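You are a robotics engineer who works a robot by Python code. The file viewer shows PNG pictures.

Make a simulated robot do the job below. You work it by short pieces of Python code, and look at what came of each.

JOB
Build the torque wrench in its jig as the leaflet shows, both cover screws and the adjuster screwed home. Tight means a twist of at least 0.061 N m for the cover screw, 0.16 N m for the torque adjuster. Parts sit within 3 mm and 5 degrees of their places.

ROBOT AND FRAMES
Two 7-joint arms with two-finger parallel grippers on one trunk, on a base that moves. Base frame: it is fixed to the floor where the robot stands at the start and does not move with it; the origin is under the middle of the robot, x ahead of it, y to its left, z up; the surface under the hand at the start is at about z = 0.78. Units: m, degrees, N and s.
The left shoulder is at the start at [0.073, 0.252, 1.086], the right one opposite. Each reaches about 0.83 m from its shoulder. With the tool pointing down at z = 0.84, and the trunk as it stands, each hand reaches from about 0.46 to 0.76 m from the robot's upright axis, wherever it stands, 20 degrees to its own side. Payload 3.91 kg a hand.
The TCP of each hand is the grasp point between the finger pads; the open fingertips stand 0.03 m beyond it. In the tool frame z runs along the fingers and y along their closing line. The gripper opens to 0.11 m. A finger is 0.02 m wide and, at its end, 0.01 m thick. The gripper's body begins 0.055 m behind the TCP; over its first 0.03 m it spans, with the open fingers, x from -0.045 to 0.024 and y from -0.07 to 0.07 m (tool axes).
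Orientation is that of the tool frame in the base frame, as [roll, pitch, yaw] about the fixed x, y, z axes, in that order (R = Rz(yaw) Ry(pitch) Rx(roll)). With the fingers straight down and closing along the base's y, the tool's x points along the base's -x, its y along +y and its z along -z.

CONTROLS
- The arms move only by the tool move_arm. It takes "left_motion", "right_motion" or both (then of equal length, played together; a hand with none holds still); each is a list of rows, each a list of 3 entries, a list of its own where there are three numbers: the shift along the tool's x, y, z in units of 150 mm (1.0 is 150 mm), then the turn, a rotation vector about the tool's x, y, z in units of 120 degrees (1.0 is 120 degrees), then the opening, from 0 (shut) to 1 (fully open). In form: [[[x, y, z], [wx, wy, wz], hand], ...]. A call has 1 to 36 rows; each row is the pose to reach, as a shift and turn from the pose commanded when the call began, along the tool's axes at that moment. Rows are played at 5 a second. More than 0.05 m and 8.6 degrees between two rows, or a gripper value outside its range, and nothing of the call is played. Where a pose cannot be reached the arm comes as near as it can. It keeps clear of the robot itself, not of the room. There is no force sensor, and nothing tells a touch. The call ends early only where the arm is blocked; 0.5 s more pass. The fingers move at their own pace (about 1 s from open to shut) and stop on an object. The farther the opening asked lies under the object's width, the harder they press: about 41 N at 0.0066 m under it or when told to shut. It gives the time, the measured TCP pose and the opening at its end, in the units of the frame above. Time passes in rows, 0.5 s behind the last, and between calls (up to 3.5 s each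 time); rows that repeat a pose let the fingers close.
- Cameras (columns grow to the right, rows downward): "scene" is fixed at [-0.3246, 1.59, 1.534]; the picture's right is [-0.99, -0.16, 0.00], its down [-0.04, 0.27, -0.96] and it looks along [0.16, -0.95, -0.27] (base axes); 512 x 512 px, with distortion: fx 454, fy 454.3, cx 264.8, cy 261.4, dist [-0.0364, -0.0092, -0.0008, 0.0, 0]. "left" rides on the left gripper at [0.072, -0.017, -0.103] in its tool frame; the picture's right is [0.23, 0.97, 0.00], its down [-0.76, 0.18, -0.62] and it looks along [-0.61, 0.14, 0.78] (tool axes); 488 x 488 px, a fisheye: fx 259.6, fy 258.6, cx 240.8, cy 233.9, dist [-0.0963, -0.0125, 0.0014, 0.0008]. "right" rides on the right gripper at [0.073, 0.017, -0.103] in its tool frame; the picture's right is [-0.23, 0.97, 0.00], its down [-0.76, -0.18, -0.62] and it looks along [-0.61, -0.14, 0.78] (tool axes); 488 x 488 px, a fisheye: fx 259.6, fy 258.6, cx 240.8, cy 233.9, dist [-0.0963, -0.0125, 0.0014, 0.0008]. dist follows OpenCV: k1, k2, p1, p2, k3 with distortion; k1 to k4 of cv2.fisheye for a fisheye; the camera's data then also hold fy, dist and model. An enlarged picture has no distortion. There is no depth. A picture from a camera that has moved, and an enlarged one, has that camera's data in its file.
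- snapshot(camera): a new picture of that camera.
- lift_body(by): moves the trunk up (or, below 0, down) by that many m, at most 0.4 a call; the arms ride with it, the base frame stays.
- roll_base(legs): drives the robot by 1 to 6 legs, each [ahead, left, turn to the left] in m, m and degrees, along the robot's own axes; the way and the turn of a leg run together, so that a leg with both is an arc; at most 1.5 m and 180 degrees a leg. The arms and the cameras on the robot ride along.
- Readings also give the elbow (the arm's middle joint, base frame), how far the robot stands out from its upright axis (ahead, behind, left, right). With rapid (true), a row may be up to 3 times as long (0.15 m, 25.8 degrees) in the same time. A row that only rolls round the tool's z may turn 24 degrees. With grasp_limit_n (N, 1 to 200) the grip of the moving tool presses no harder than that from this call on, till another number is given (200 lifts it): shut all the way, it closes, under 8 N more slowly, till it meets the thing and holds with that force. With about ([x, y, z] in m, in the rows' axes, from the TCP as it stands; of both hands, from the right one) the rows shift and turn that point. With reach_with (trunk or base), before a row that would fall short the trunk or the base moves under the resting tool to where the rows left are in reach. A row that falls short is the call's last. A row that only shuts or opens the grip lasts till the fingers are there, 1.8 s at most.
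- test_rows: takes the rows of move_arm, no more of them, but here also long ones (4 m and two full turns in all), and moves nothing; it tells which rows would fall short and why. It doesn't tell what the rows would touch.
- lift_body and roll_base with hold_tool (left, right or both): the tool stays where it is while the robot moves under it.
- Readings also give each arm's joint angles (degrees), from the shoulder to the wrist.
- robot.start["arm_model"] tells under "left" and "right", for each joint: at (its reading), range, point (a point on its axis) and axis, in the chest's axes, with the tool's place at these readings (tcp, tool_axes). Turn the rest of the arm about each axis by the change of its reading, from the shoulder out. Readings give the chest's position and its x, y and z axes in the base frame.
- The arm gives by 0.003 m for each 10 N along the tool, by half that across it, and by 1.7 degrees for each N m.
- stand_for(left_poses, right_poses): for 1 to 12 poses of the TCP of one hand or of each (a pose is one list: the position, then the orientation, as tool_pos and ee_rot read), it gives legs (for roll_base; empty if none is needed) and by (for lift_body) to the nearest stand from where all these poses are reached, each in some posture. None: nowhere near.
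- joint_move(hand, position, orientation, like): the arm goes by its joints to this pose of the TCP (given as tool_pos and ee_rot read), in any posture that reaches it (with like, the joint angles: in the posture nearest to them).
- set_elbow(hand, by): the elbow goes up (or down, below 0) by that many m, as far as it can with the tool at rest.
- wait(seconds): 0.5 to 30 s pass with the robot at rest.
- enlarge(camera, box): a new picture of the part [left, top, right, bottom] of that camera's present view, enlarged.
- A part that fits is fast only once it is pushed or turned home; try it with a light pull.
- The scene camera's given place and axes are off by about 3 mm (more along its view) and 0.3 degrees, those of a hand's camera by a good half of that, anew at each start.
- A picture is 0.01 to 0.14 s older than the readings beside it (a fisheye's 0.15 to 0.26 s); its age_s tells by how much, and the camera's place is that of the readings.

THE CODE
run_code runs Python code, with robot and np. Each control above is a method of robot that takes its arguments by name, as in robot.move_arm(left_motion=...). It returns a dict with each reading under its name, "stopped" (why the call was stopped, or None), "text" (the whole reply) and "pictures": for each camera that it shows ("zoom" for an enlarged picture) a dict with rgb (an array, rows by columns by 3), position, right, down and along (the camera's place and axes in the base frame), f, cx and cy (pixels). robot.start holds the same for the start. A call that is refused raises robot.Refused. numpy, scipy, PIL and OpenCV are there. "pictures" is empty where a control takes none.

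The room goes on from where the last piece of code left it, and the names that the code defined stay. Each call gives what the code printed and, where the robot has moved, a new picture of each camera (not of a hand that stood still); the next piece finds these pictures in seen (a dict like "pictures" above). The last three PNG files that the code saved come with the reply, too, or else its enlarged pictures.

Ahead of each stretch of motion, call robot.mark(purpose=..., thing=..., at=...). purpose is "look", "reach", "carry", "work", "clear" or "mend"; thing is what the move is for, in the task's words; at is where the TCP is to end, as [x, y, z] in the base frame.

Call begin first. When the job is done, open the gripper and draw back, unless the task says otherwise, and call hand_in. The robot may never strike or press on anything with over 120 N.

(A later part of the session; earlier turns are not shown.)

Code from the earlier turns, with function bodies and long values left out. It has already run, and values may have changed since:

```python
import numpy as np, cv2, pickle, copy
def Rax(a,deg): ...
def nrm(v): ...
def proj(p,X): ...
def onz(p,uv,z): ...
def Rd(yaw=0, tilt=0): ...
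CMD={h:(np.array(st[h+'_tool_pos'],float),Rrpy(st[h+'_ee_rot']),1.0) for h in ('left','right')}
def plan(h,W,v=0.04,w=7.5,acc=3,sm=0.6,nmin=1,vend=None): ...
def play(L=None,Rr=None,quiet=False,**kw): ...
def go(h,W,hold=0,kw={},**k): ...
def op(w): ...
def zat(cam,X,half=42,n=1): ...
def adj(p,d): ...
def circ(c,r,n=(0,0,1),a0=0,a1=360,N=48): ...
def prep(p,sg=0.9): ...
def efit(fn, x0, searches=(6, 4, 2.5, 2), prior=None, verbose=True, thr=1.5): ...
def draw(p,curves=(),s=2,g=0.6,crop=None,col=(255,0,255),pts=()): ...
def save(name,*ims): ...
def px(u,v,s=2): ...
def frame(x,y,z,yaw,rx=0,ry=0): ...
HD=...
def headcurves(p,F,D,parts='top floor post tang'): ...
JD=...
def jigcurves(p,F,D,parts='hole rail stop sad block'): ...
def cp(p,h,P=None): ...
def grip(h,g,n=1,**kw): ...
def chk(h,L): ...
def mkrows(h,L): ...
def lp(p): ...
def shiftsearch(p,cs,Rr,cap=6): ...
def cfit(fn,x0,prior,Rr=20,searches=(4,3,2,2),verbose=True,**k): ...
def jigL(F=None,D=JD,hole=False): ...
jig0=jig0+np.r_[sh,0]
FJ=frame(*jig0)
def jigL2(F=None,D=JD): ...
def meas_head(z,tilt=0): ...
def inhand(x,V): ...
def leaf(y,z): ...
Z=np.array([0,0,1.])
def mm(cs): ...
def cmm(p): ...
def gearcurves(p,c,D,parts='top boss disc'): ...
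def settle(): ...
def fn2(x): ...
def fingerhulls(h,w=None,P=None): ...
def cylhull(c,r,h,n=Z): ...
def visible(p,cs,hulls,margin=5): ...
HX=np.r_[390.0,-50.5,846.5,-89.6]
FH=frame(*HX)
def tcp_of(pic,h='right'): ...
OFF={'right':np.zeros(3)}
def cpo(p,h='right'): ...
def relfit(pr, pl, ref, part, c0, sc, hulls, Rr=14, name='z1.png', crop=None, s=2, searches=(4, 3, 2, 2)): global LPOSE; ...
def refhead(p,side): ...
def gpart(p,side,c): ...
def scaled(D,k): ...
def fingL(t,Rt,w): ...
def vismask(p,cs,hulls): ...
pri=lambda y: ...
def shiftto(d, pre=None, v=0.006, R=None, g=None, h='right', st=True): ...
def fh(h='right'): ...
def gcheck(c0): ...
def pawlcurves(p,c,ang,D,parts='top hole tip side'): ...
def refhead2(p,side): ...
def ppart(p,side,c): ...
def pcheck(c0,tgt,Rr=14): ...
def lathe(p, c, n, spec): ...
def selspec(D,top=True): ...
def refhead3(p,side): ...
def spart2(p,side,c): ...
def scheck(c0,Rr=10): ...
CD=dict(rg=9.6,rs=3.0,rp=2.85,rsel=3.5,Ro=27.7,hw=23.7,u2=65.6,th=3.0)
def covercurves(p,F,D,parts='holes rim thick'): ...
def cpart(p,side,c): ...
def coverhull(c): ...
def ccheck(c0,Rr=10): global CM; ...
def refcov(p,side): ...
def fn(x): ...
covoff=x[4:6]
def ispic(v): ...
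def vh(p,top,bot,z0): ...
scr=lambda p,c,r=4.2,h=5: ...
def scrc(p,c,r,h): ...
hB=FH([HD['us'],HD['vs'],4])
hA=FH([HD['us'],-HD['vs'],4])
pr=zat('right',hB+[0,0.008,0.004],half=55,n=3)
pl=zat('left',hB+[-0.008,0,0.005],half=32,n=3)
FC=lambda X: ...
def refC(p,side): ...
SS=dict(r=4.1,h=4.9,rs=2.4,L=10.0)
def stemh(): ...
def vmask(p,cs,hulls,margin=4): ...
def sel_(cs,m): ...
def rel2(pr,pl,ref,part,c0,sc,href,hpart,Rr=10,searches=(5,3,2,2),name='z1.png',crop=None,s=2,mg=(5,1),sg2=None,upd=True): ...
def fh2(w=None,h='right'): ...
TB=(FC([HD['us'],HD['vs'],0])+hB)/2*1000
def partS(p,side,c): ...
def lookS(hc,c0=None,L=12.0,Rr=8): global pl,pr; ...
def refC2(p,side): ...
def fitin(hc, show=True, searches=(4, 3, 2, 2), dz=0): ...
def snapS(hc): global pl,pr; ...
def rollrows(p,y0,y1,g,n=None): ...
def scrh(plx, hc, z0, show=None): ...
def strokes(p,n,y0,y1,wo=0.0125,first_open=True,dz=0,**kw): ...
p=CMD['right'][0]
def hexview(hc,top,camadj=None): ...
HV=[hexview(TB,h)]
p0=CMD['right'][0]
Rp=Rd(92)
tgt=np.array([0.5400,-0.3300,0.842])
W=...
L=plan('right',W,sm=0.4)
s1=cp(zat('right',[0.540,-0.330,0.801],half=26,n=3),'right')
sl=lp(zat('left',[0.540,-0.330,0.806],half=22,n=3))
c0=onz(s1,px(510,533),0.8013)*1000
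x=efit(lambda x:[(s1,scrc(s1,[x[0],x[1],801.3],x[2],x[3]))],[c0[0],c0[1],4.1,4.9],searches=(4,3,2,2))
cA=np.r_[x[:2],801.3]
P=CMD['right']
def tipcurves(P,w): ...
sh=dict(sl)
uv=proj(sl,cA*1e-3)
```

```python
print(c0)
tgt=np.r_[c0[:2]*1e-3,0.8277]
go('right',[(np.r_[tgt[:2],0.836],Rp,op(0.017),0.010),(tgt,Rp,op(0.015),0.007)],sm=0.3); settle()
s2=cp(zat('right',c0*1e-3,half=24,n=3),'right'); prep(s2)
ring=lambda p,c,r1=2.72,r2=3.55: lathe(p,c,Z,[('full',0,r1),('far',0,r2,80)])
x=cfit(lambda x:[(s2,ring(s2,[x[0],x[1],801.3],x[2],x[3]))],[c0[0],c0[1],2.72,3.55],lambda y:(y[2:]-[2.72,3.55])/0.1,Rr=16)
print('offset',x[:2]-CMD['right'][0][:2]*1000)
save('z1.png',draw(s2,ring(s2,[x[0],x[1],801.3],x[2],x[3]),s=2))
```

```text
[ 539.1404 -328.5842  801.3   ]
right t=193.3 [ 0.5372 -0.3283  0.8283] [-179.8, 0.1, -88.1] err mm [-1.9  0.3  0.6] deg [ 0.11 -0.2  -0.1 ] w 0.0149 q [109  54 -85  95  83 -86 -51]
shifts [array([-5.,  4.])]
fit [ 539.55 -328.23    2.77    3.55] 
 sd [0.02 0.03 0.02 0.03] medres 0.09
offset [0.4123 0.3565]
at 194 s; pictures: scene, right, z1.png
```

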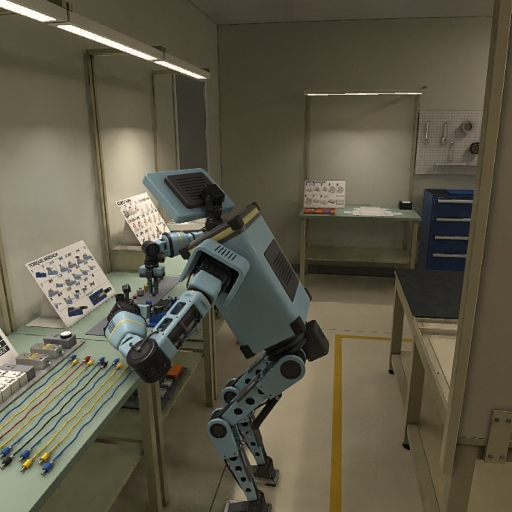

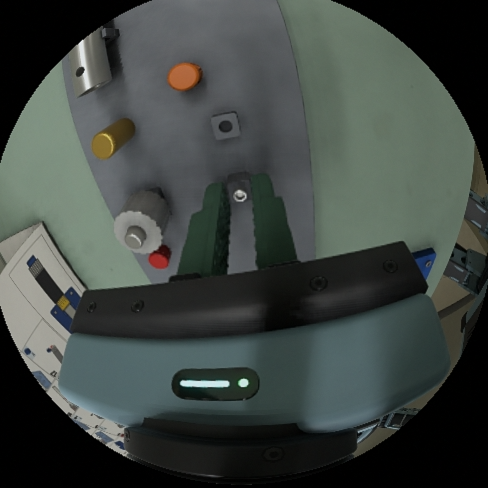

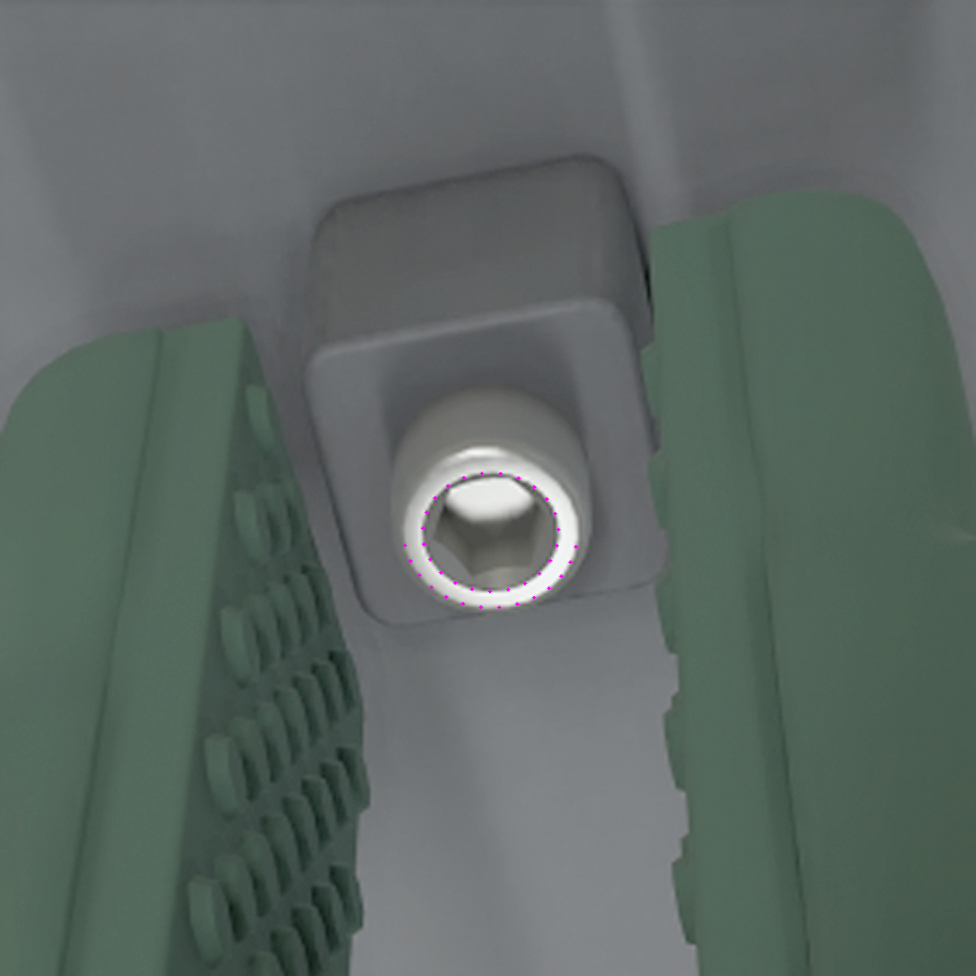

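```python
shiftto([0.45,0.4,0.0],v=0.004,g=op(0.012),st=False)
grip('right',0,grasp_limit_n=30)
OFF['right']=np.array([0.0,1.8,-2.65])*1e-3
TA=(FC([HD['us'],-HD['vs'],0])+hA)/2*1000
p0=CMD['right'][0]; Rs=Rd(94); tgt=np.r_[TA[:2]*1e-3-OFF['right'][:2],0.9005]
robot.mark(purpose='carry',thing='second cover screw',at=list(tgt))
W=[(p0+[0,0,0.018],Rp,0,0.012),(p0+[-0.003,0.003,0.045],Rp,0,0.03),(np.r_[0.47,-0.235,0.915],Rs,0,0.045),(tgt+[0.003,-0.004,0.016],Rs,0,0.04),(tgt,Rs,0,0.012)]
L=plan('right',W,sm=0.4); chk('right',L); play(None,L); settle()
EXTRA=[cylhull(np.r_[TB[:2],855.4]*1e-3,0.0043,0.005)]
snapS(TA)
c0=np.r_[(CMD['right'][0]+OFF['right'])*1000+[0,0,-26.2],12,0,0]; SS['vis']=30
a=cpo(pr); l=lp(pl)
save('z1.png',draw(a,visible(a,refC(a,'right'),fh()+stemh()+EXTRA)+partS(a,'right',c0)),draw(l,visible(l,refC(l,'left'),fh()+stemh()+EXTRA)+partS(l,'left',c0)))
```

```text
right t=194.4 [ 0.5372 -0.3284  0.8285] [-179.8, 0.1, -88.1] err mm [-2.4 -0.2  0.8] deg [ 0.11 -0.2  -0.1 ] w 0.012 q [109  55 -85  95  83 -86 -51]
right t=195.0 [ 0.5372 -0.3284  0.8284] [-179.8, 0.1, -88.1] err mm [-2.4 -0.2  0.7] deg [ 0.11 -0.2  -0.1 ] w 0.0072 q [109  55 -85  95  83 -86 -51]
right t=198.3 [ 0.3773 -0.1091  0.9022] [179.8, -0.1, -86.2] err mm [0.  0.1 1.7] deg [-0.11  0.19 -0.2 ] w 0.0072 q [116  34 -83 128  89 -96  -1]
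at 199 s; pictures: scene, right, z1.png
```

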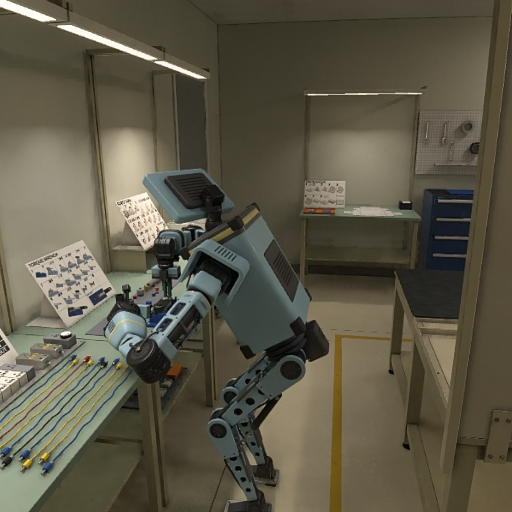

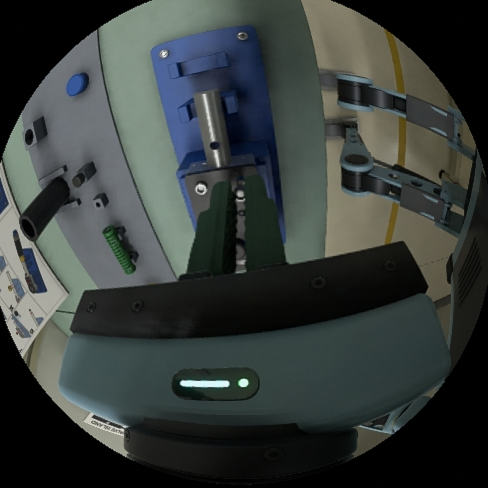

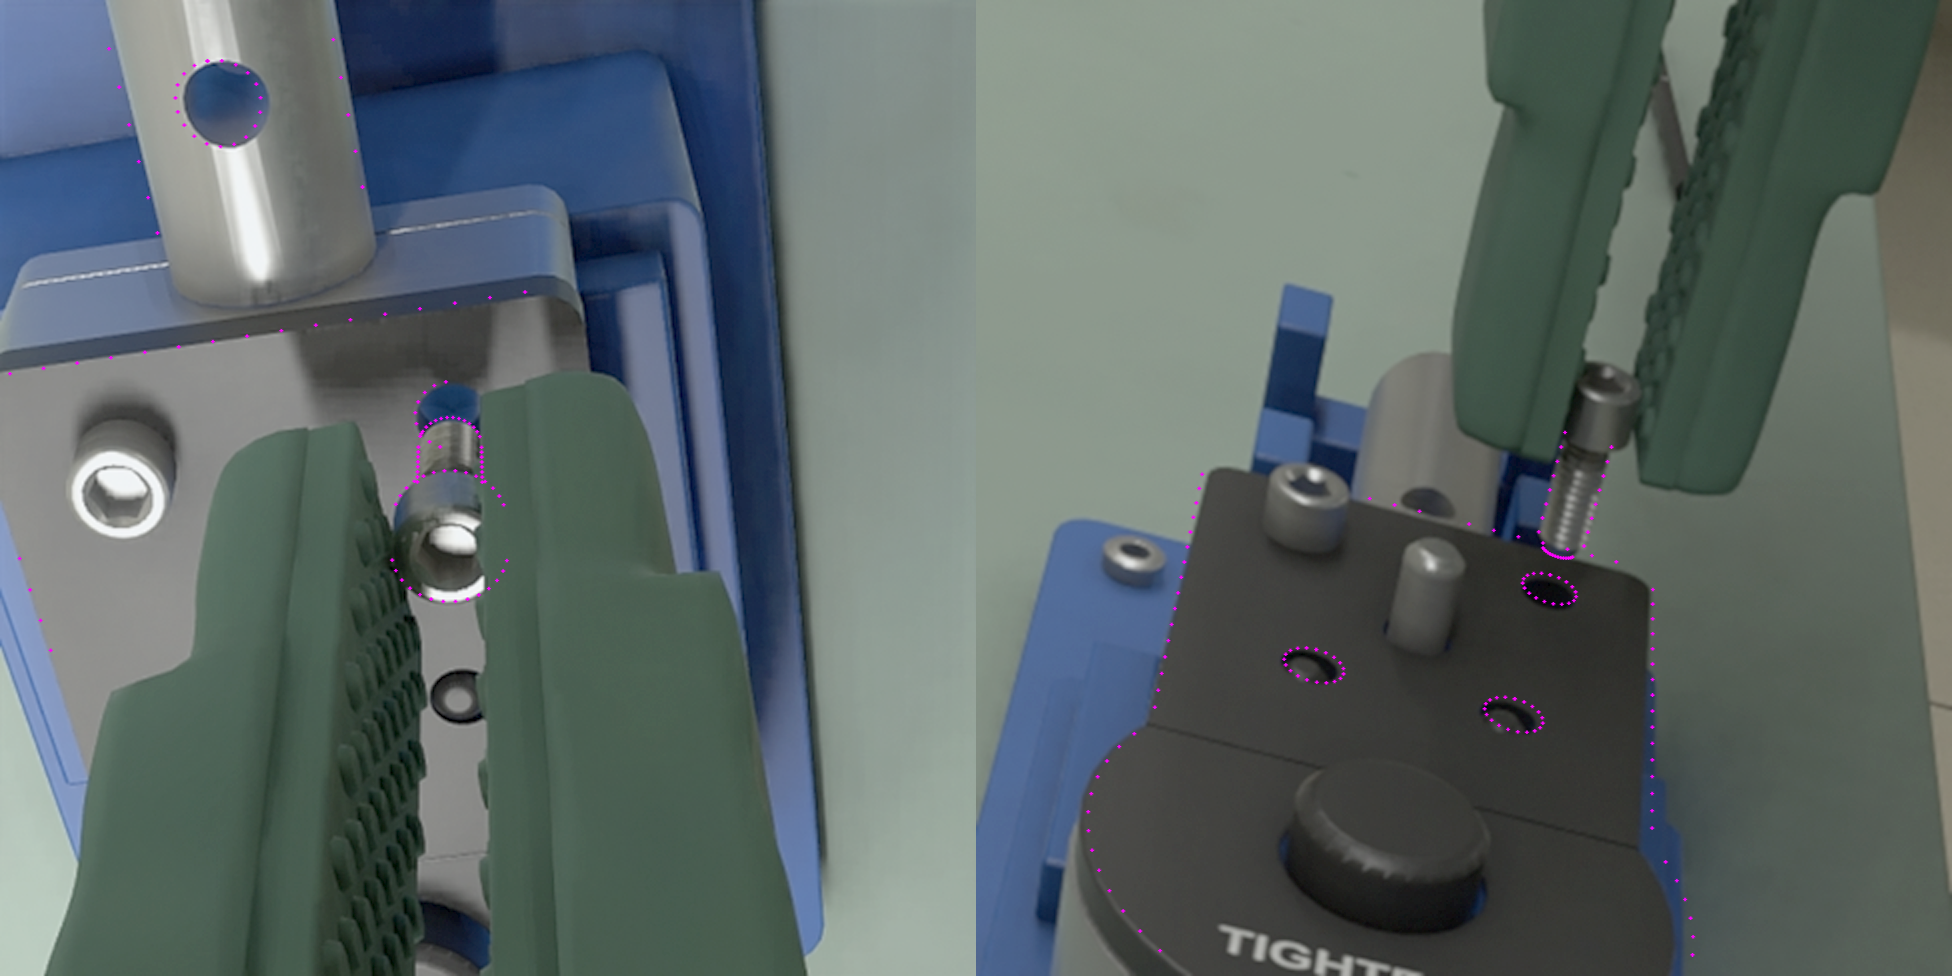

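```python
print(JD, jig0)
pl2=zat('left',[0.39,-0.10,0.835],half=60,n=3); pr2=zat('right',[0.39,-0.135,0.835],half=95,n=3)
a=cpo(pr2); l=lp(pl2)
save('z1.png',draw(a,jigcurves(a,FJ,JD)+refC(a,'right')),draw(l,jigcurves(l,FJ,JD)+refC(l,'left')))
```

```text
{'rh': np.float64(11.964021507996883), 'vi': np.float64(24.751602441142243), 'vo': np.float64(31.875833910649245), 'ra': np.float64(15.731880816068783), 'rb': np.float64(57.634901601559726), 'hr': np.float64(6.6978845599960595), 'sa': -34.4, 'sb': -28.4, 'sv': np.float64(13.914937412204235), 's1a': np.float64(100.22881359104365), 's1b': np.float64(111.80205721301378), 's2a': np.float64(134.2316989716858), 's2b': np.float64(145.75253315170463), 'svi': np.float64(12.788876571875232), 'svo': np.float64(18.9407068619033), 'sh': np.float64(9.750319610801695), 'sz': np.float64(-2.5139325823966048), 'bu1': -35, 'bu2': np.float64(61.9037852942701), 'bv': np.float64(36.017879107159764), 'zb': -38.5, 'bo1': -52, 'bo2': 164, 'bov': 33.5, 'rbo': 1.8} [390.579  -50.4188 826.0172 -89.6166]
at 199 s; pictures: z1.png
```

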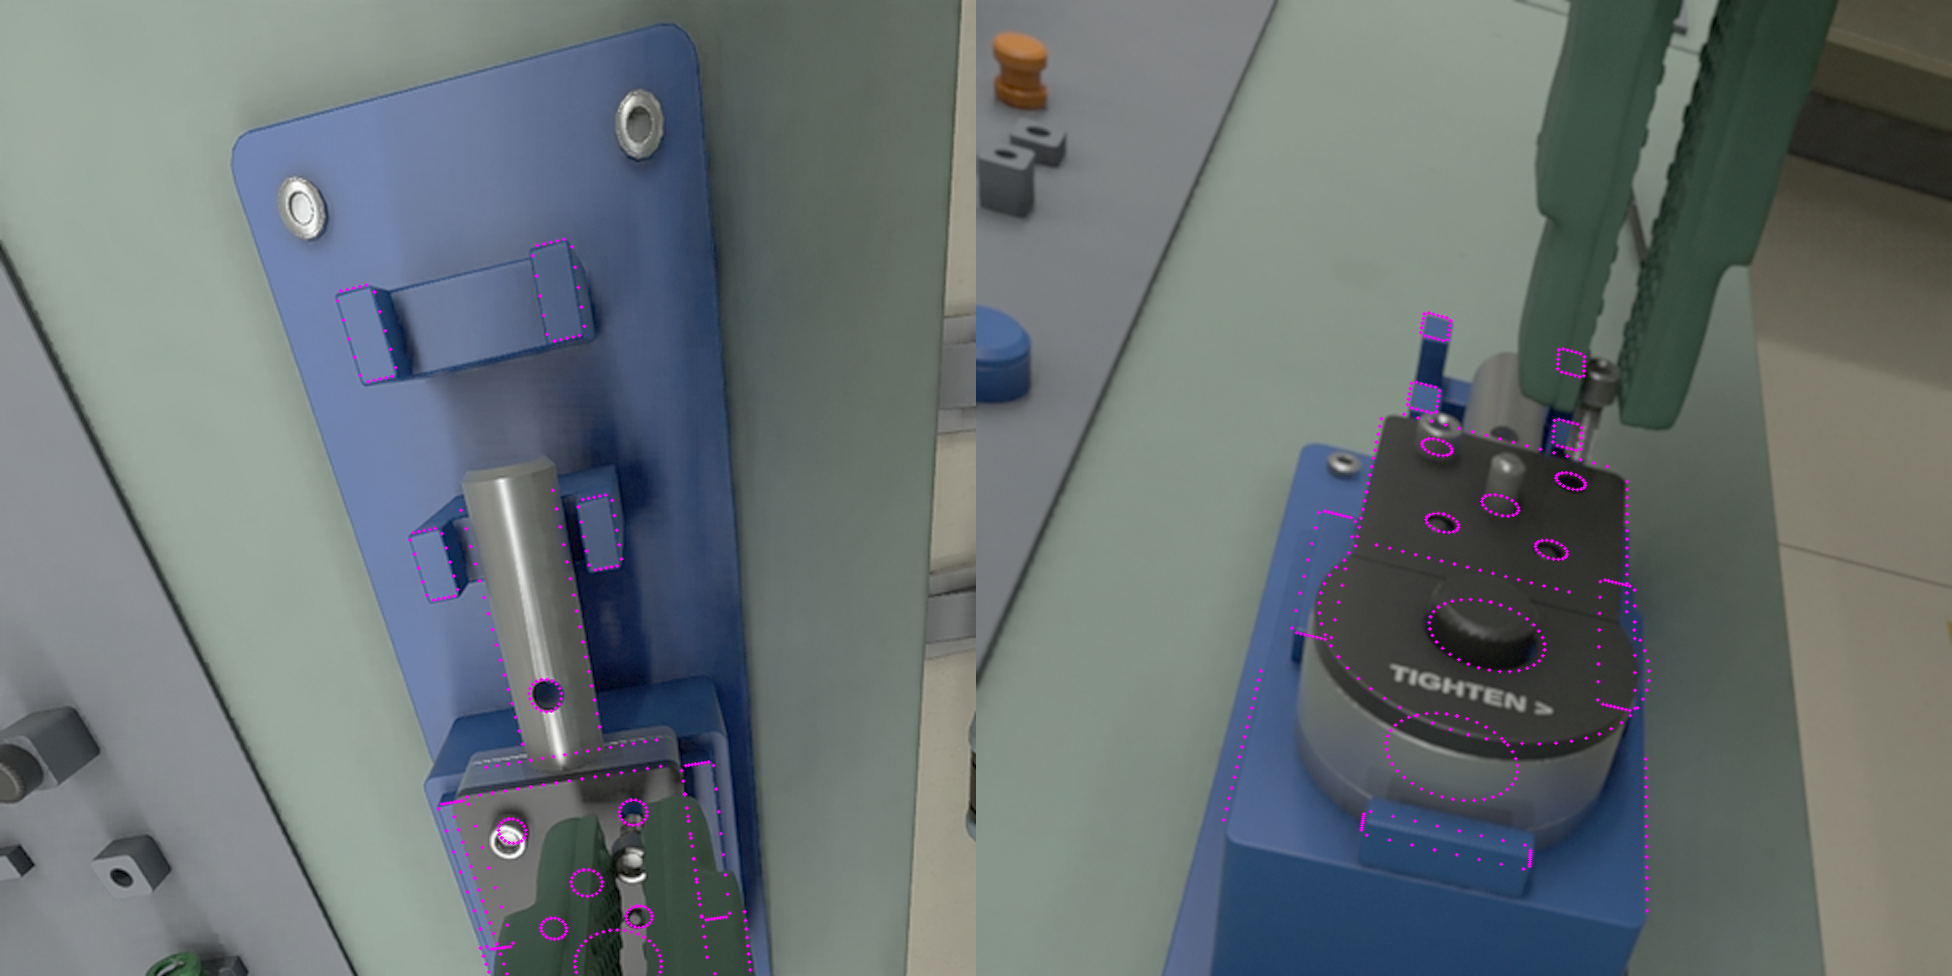

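```python
def headhull(F): return [F(np.r_[circ([0,0,4],28),circ([0,0,-20],28),[[66,s*24,z] for s in(1,-1) for z in (4,-20)]])]
def tanghull(F): return [F(np.r_[circ([66,0,-9.7],8.5,[1,0,0]),circ([121,0,-9.7],8.5,[1,0,0])])]
def fithead(PR,PL,hl,c0=None,show=True):
    A=[cpo(p) for p in PR]; Ls=[lp(p) for p in PL]
    for p,q in zip(PR+PL,A+Ls): q['_g']=prep(p)
    def curves(p,side,x):
        Fh=frame(x[0],x[1],HX[2],x[2]); Fc=lambda X: Fh(np.asarray(X,float)@Rax(Z,x[5]).T+[x[3],x[4],4.0])
        return jigcurves(p,FJ,JD,'sad'),covercurves(p,Fc,CD,'holes rim'),(headcurves(p,Fh,HD,'tang') if side=='right' else [])
    x0=np.r_[HX[0],HX[1],HX[3],-covoff[0],-covoff[1],0,np.zeros(12)]
    if c0 is not None: x0[:3]=c0
    M=[]
    for p,side in [(a,'right') for a in A]+[(l,'left') for l in Ls]:
        j,c,t=curves(p,side,x0); M.append((vmask(p,j,hl+headhull(FH)+tanghull(FH),3),vmask(p,c,hl+stemh(),3),vmask(p,t,hl,3)))
    def fn(x):
        o=[]
        for (p,side),m in zip([(adj(a,x[6:12]),'right') for a in A]+[(adj(l,x[12:]),'left') for l in Ls],M):
            o.append((p,sum([sel_(c,k) for c,k in zip(curves(p,side,x),m)],[])))
        return o
    sg=np.r_[1,1,2,.3,.3,.4,1.5,1.5,1.5,.15,.15,.15,.7,.7,.7,.07,.07,.07]
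    x=efit(fn,x0,searches=(5,3,2,2),prior=lambda y:(y-x0)/sg)
    if show: save('z1.png',*[draw(p,c) for p,c in fn(x)[:1]+fn(x)[-1:]])
    t,Rt=tcp_of(adj(A[0],x[6:12])); print('tcp-cmd',((t-CMD['right'][0])*1000).round(2))
    return x,t-CMD['right'][0]
shS=[cylhull(c0[:3]*1e-3,0.0042,0.005),cylhull(c0[:3]*1e-3,0.0025,0.017)]
x,off=fithead([pr2,pr],[pl2,pl],fh()+EXTRA+shS,c0=[390.7,-50.5,-90.4])
```

```text
fit [391.18 -50.4  -90.87   0.2   -0.3    0.05  -0.05  -0.16  -0.1   -0.06  -0.02   0.19   0.36   0.55  -4.47  -0.18  -0.05  -0.06] 
 sd [0.26 0.16 0.17 0.08 0.22 0.16 0.44 0.48 0.35 0.14 0.13 0.11 0.4  0.39 0.47 0.07 0.06 0.07] medres 0.15
tcp-cmd [ 0.07  1.71 -2.6 ]
at 199 s; pictures: z1.png
```

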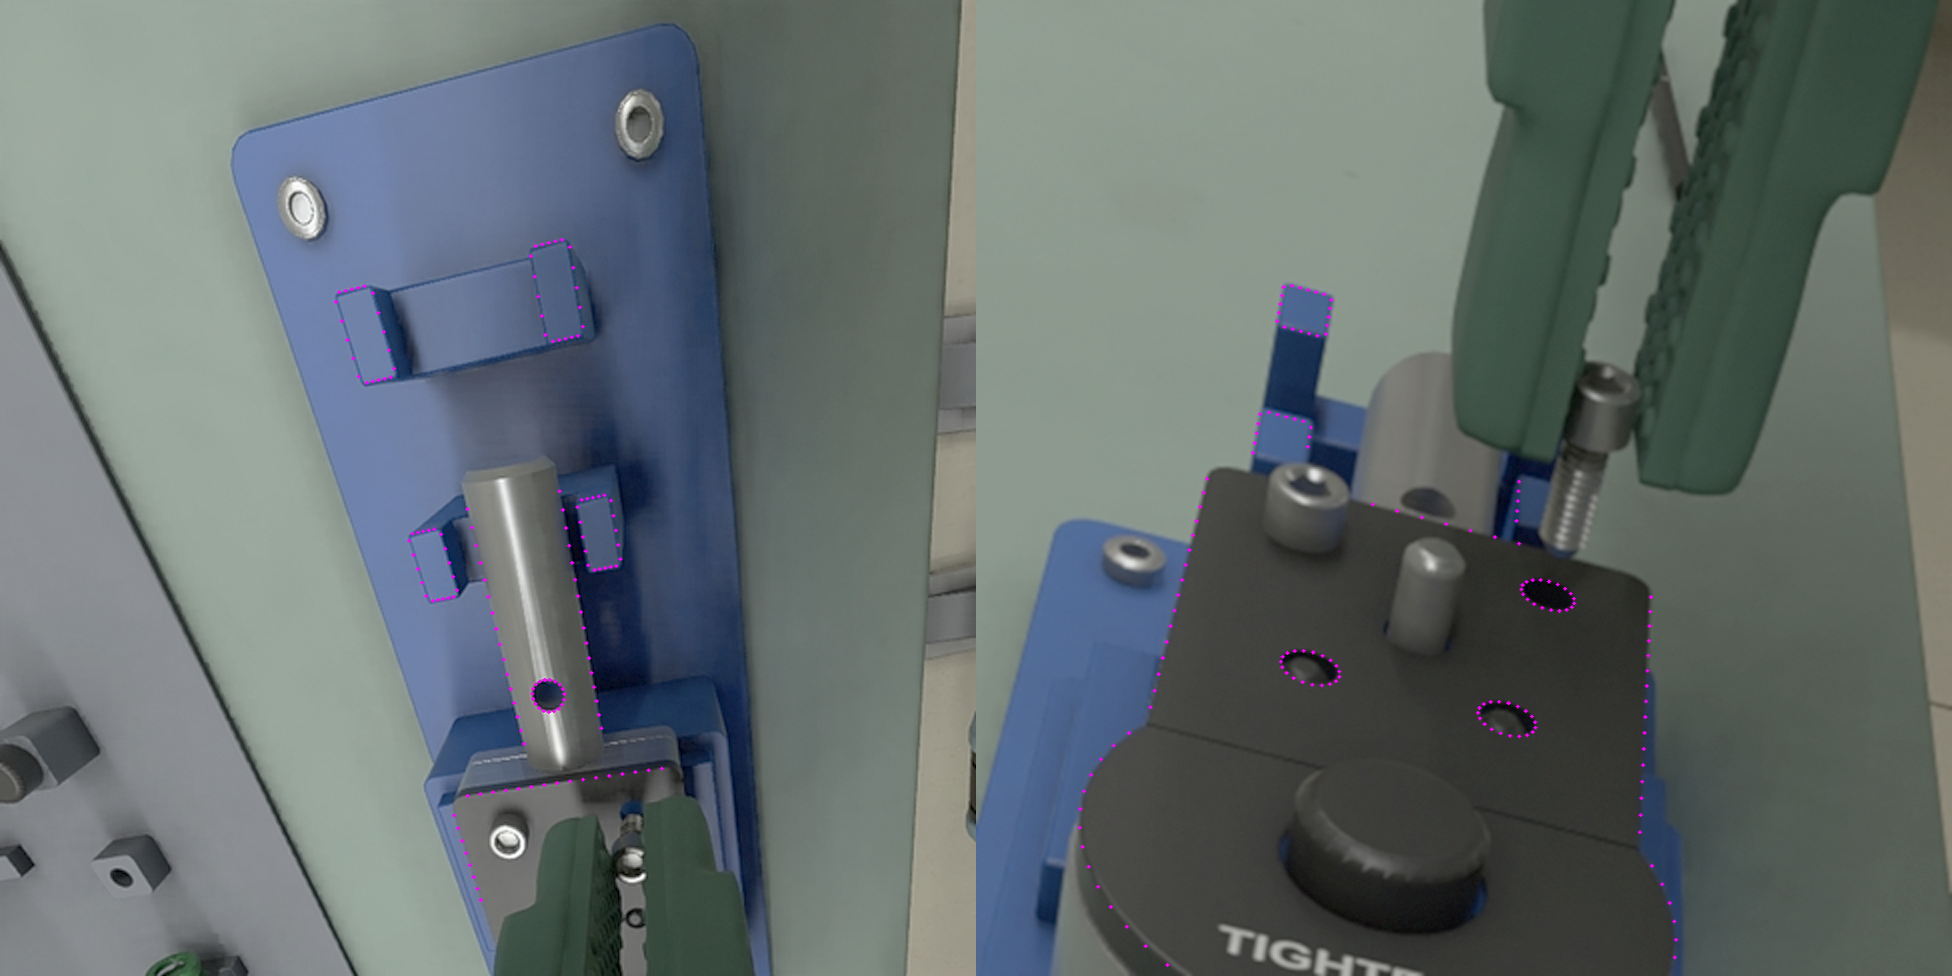

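```python
def sethead(x):
    global HX,FH,covoff,TA,TB,EXTRA,hA,hB
    HX=np.array([x[0],x[1],HX[2],x[2]]); FH=frame(*HX)
    hB=FH([HD['us'],HD['vs'],4]); hA=FH([HD['us'],-HD['vs'],4])
    TA=(FC([HD['us'],-HD['vs'],0])+hA)/2*1000; TB=(FC([HD['us'],HD['vs'],0])+hB)/2*1000
sethead(x); OFF['right']=off; EXTRA=[cylhull(np.r_[TB[:2],855.4]*1e-3,0.0043,0.005)]
print(TA,TB)
def fitS(hc,Rr=0):
    c0=np.r_[(CMD['right'][0]+OFF['right'])*1000+[0,0,-26.2],12,0,0]; SS['vis']=c0[2]-850.5
    sh=[cylhull(c0[:3]*1e-3,0.0040,0.005),cylhull(c0[:3]*1e-3,0.0022,min(0.016,SS['vis']*1e-3))]
    x=rel2(pr,pl,refC,partS,c0,[2,2,1.0,0.1,1.5,1.5],fh2()+stemh()+sh+EXTRA,fh2(),Rr=Rr,crop=(hc*1e-3+[0,0.003,0.005],160),s=3)
    n=nrm([np.radians(x[4]),np.radians(x[5]),1]); tip=x[:3]-n*(SS['h']+x[3]); print('tip-hole',(tip-hc).round(2),'tcp',((CMD['right'][0]+OFF['right'])*1000-hc).round(2)); return x,tip
xs,tip=fitS(TA)
```

```text
[ 377.2209 -107.0371  850.5   ] [ 403.083  -107.4278  850.5   ]
part [ 377.13 -107.97  872.85   11.98   -0.05   -0.86] adjL [-0.    1.23 -4.16 -0.06 -0.    0.02]
tcp-cmd [ 0.    1.71 -2.41] rot [-0.    0.08 -0.09] part in tool [ 0.44  0.16 25.24]
tip-hole [-0.07 -0.68  5.47] tcp [ 0.08 -0.49 47.59]
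at 199 s; pictures: z1.png
```

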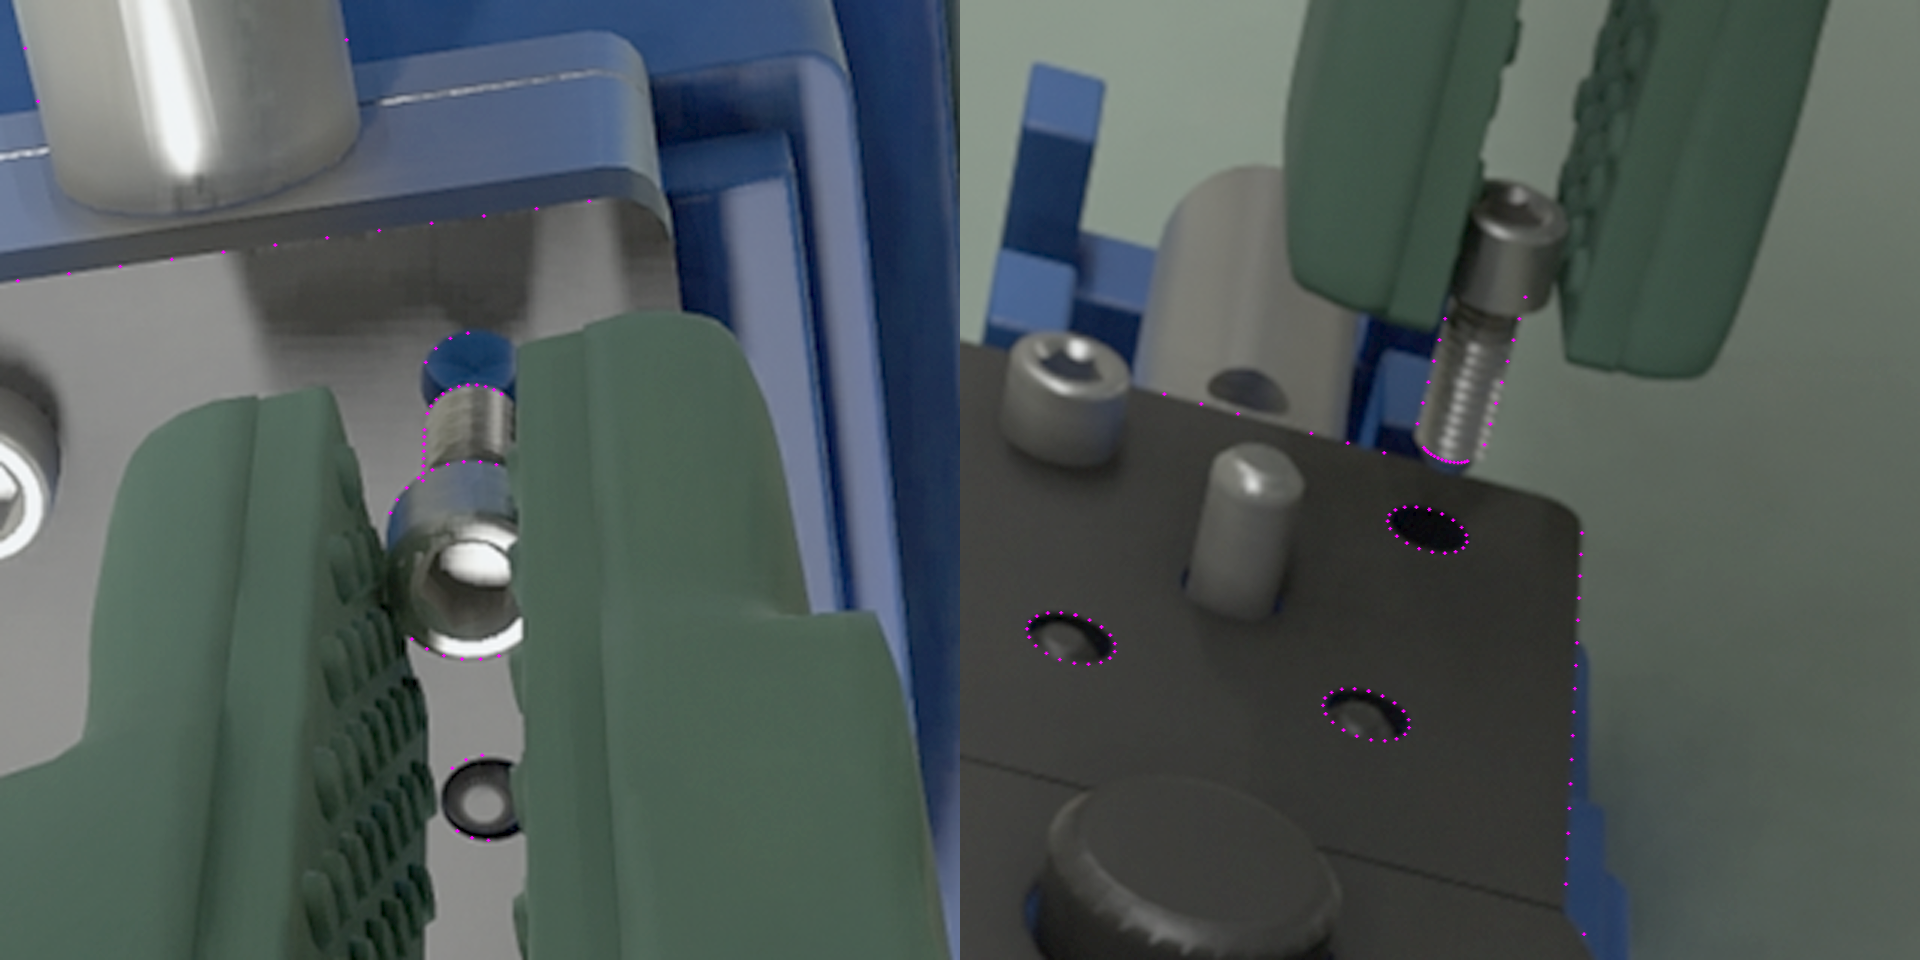

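```python
shiftto([0.05,0.6,-4.0],pre=2.5,v=0.004)
snapS(TA); xs,tip=fitS(TA)
```

```text
right t=199.5 [ 0.3774 -0.1083  0.8964] [179.8, -0.1, -86.2] err mm [ 0.1  0.3 -0.1] deg [-0.11  0.19 -0.2 ] w 0.0072 q [115  34 -84 128  88 -96  -1]
part [ 376.91 -106.5   869.05   11.98    0.12   -1.  ] adjL [-0.05  1.14 -4.09 -0.05 -0.    0.02]
tcp-cmd [-0.24  2.55 -2.17] rot [ 0.02  0.07 -0.05] part in tool [ 0.41  0.2  25.28]
tip-hole [-0.35  0.83  1.67] tcp [-0.11  0.95 43.83]
at 200 s; pictures: scene, right, z1.png
```

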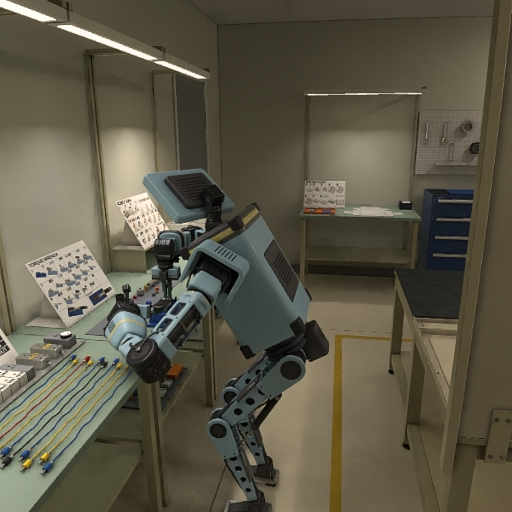

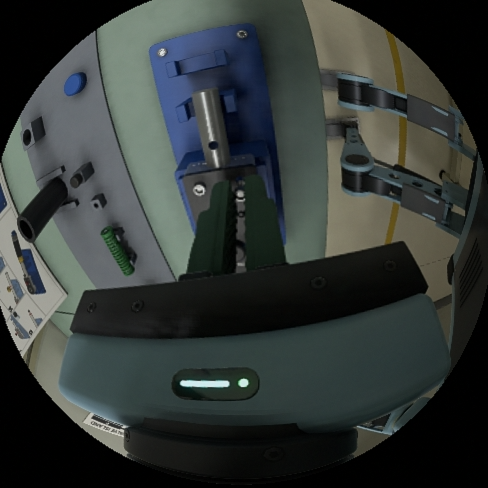

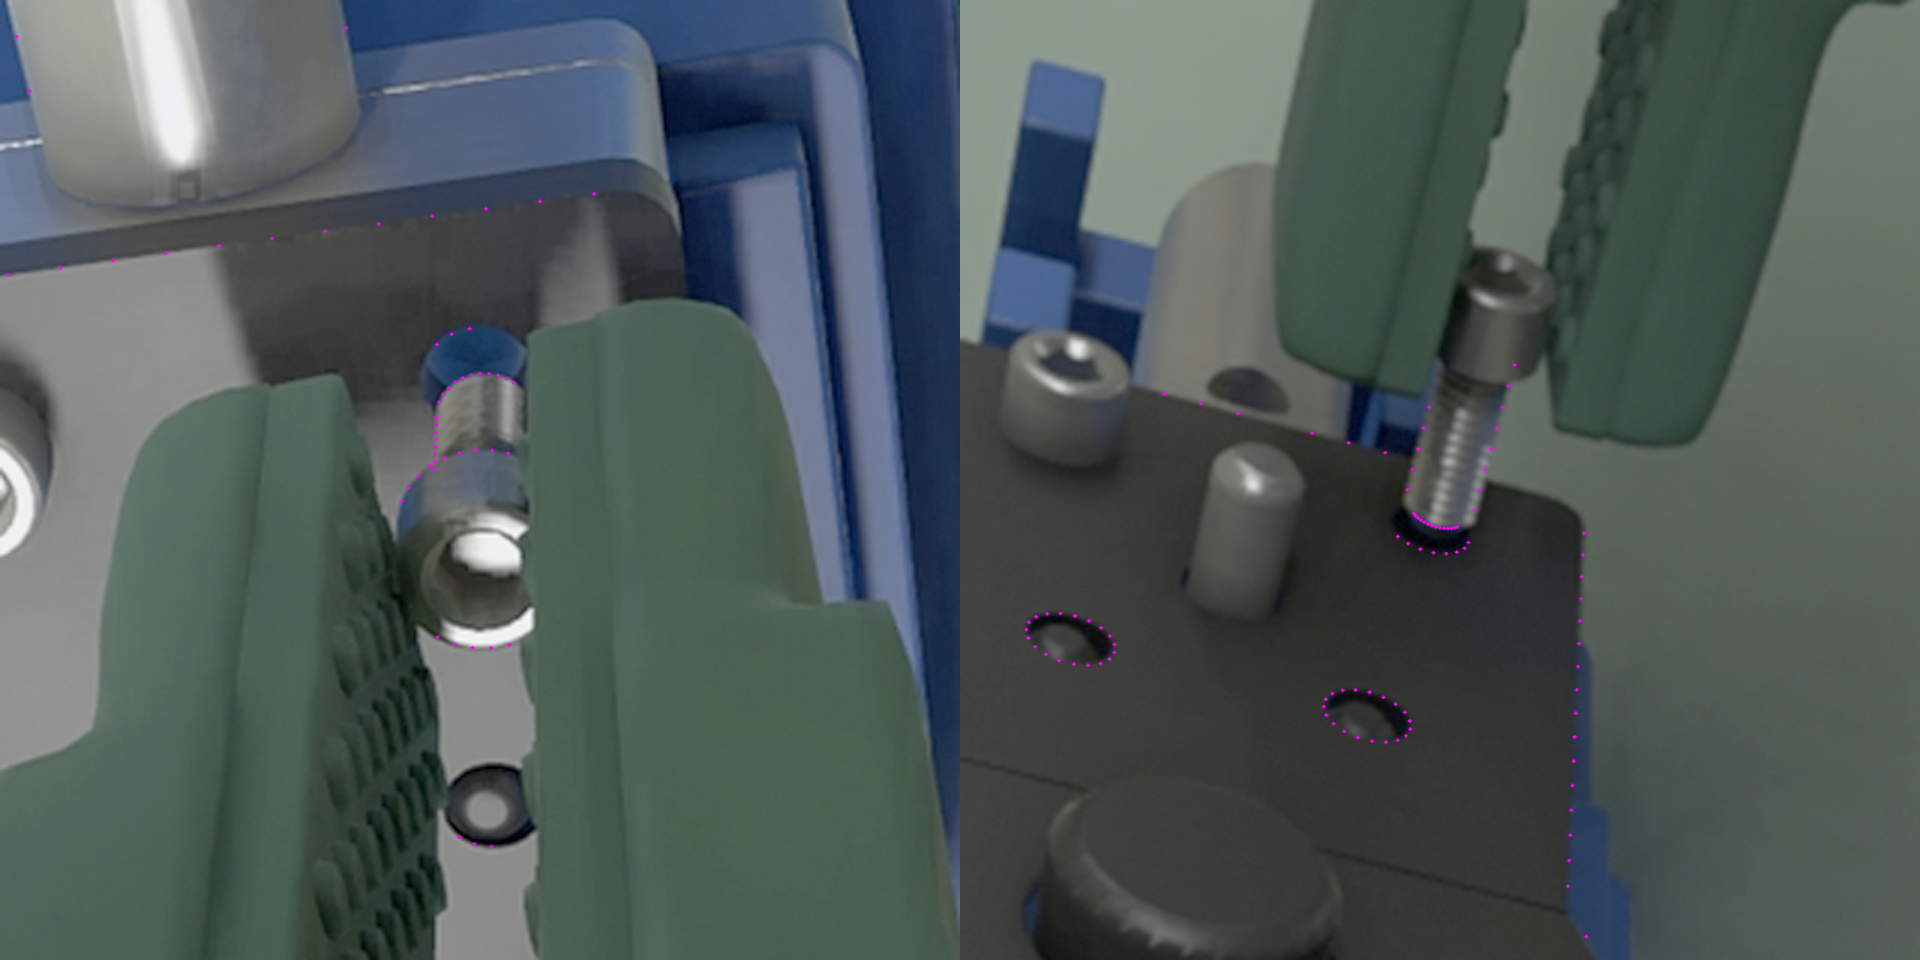

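```python
robot.mark(purpose='work',thing='second cover screw',at=list(CMD['right'][0]+[0,0,-0.012]))
shiftto([0.3,-0.65,-4.2],pre=0.7,v=0.002)
OFF['right']=np.array([-0.1,2.1,-2.4])*1e-3
snapS(TA); xs,tip=fitS(TA)
```

```text
right t=201.2 [ 0.3783 -0.1081  0.8914] [179.7, 0.0, -86.2] err mm [ 0.7  1.2 -0.9] deg [-0.02  0.3  -0.2 ] w 0.0072 q [115  34 -84 128  88 -95  -1]
part [ 377.1  -106.3   863.43   12.     -0.17   -0.02] adjL [-0.05  1.27 -4.09 -0.03  0.01  0.01]
tcp-cmd [-0.46  3.33 -3.5 ] rot [ 0.01  0.05 -0.07] part in tool [ 0.34  0.09 25.37]
tip-hole [-0.07  0.74 -3.97] tcp [-0.03  1.08 38.3 ]
at 202 s; pictures: scene, right, z1.png
```

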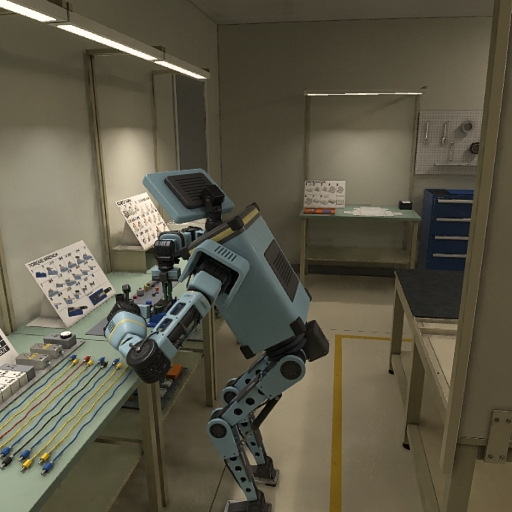

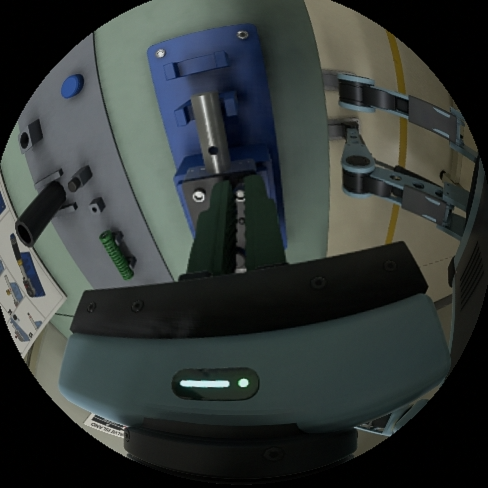

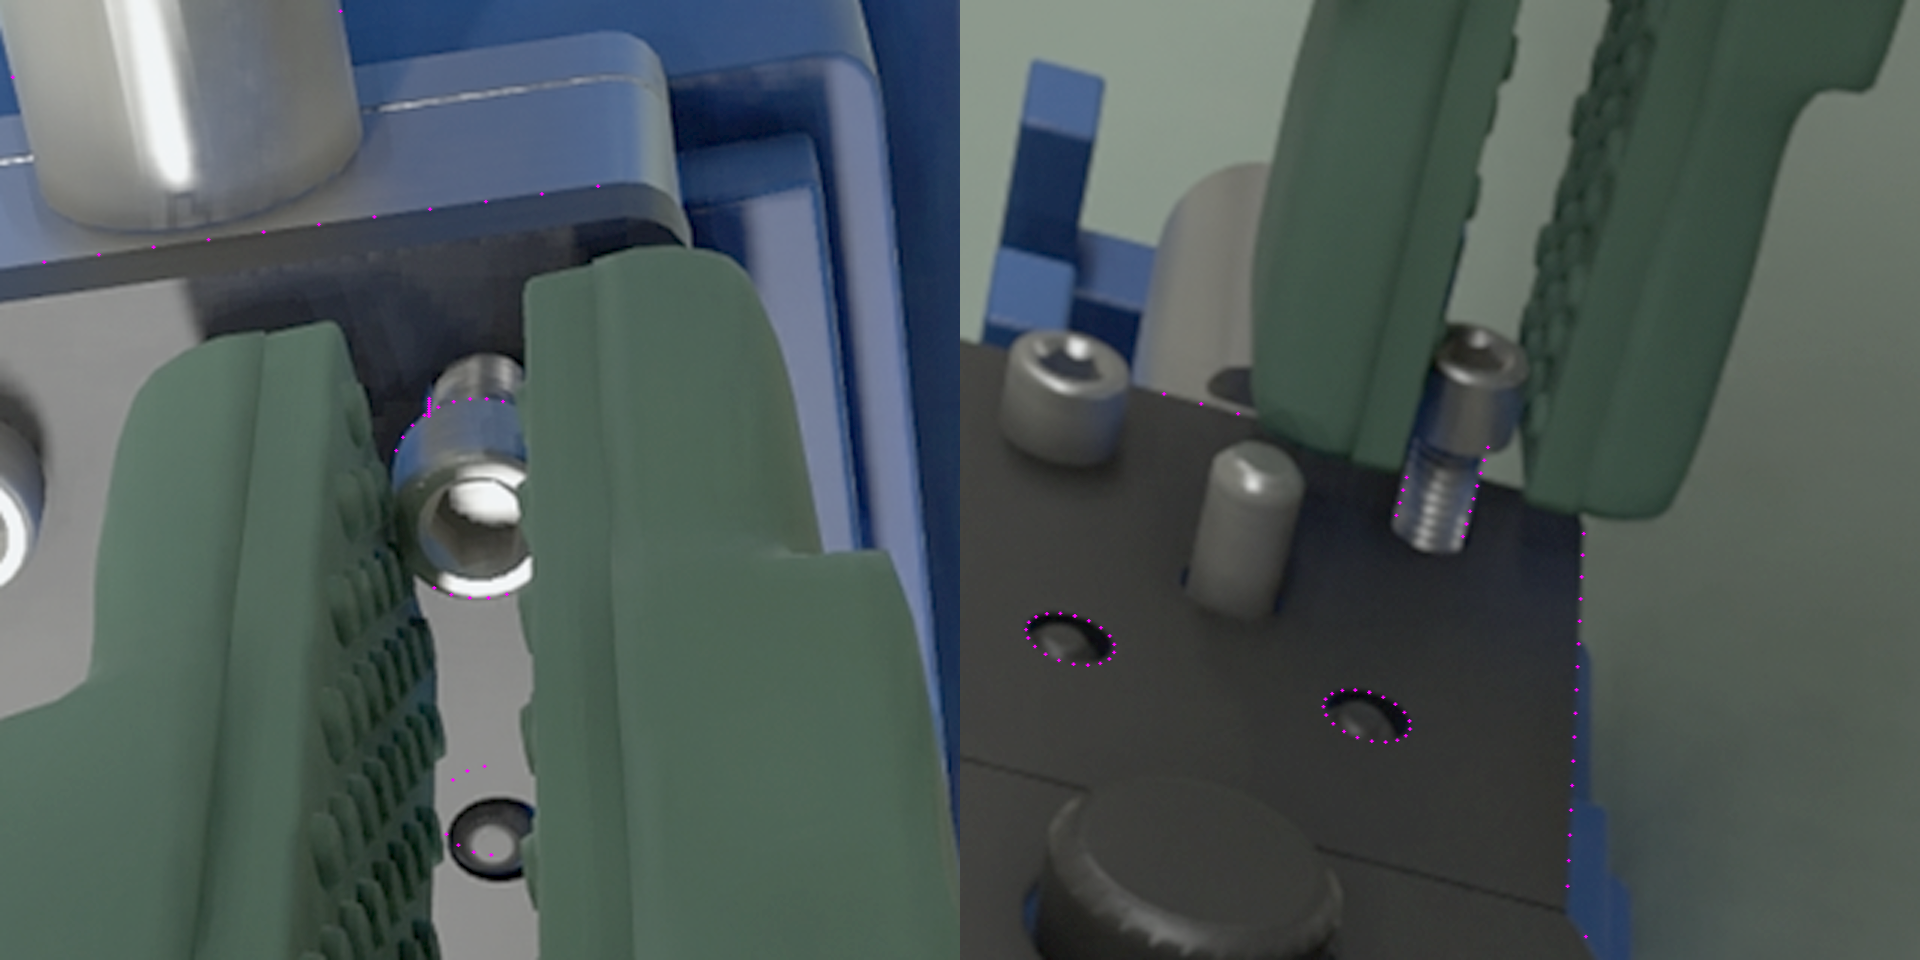

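```python
OFF['right']=np.array([-0.2,1.7,-2.4])*1e-3
d,a=fitin(TA,show=False)
shiftto([0.0,0.25,-7.6],v=0.0025)
snapS(TA); d,a=fitin(TA,dz=1.5,show=False); h0,im0=scrh(pl,TA,8.5)
save('z1.png',draw(a,s=3,crop=(TA*1e-3+[0,0.0,0.005],150)),im0)
```

```text
tcp-cmd [-0.4   1.68 -3.8 ] tcp-hole [ 0.03 -0.56 38.  ] rot [0.   0.   0.07]
right t=203.0 [ 0.3774 -0.1095  0.8889] [179.9, -0.1, -86.2] err mm [-0.2 -0.5  4.2] deg [-0.11  0.09 -0.2 ] w 0.0072 q [114  34 -84 128  87 -95  -1]
tcp-cmd [-0.36  2.08  0.25] tcp-hole [ 0.07  0.08 34.45] rot [-0.01  0.    0.06]
head top 8.66  x -0.02 [ 0.2   1.29 -3.92 -0.06  0.    0.03]
at 204 s; pictures: scene, right, z1.png
```

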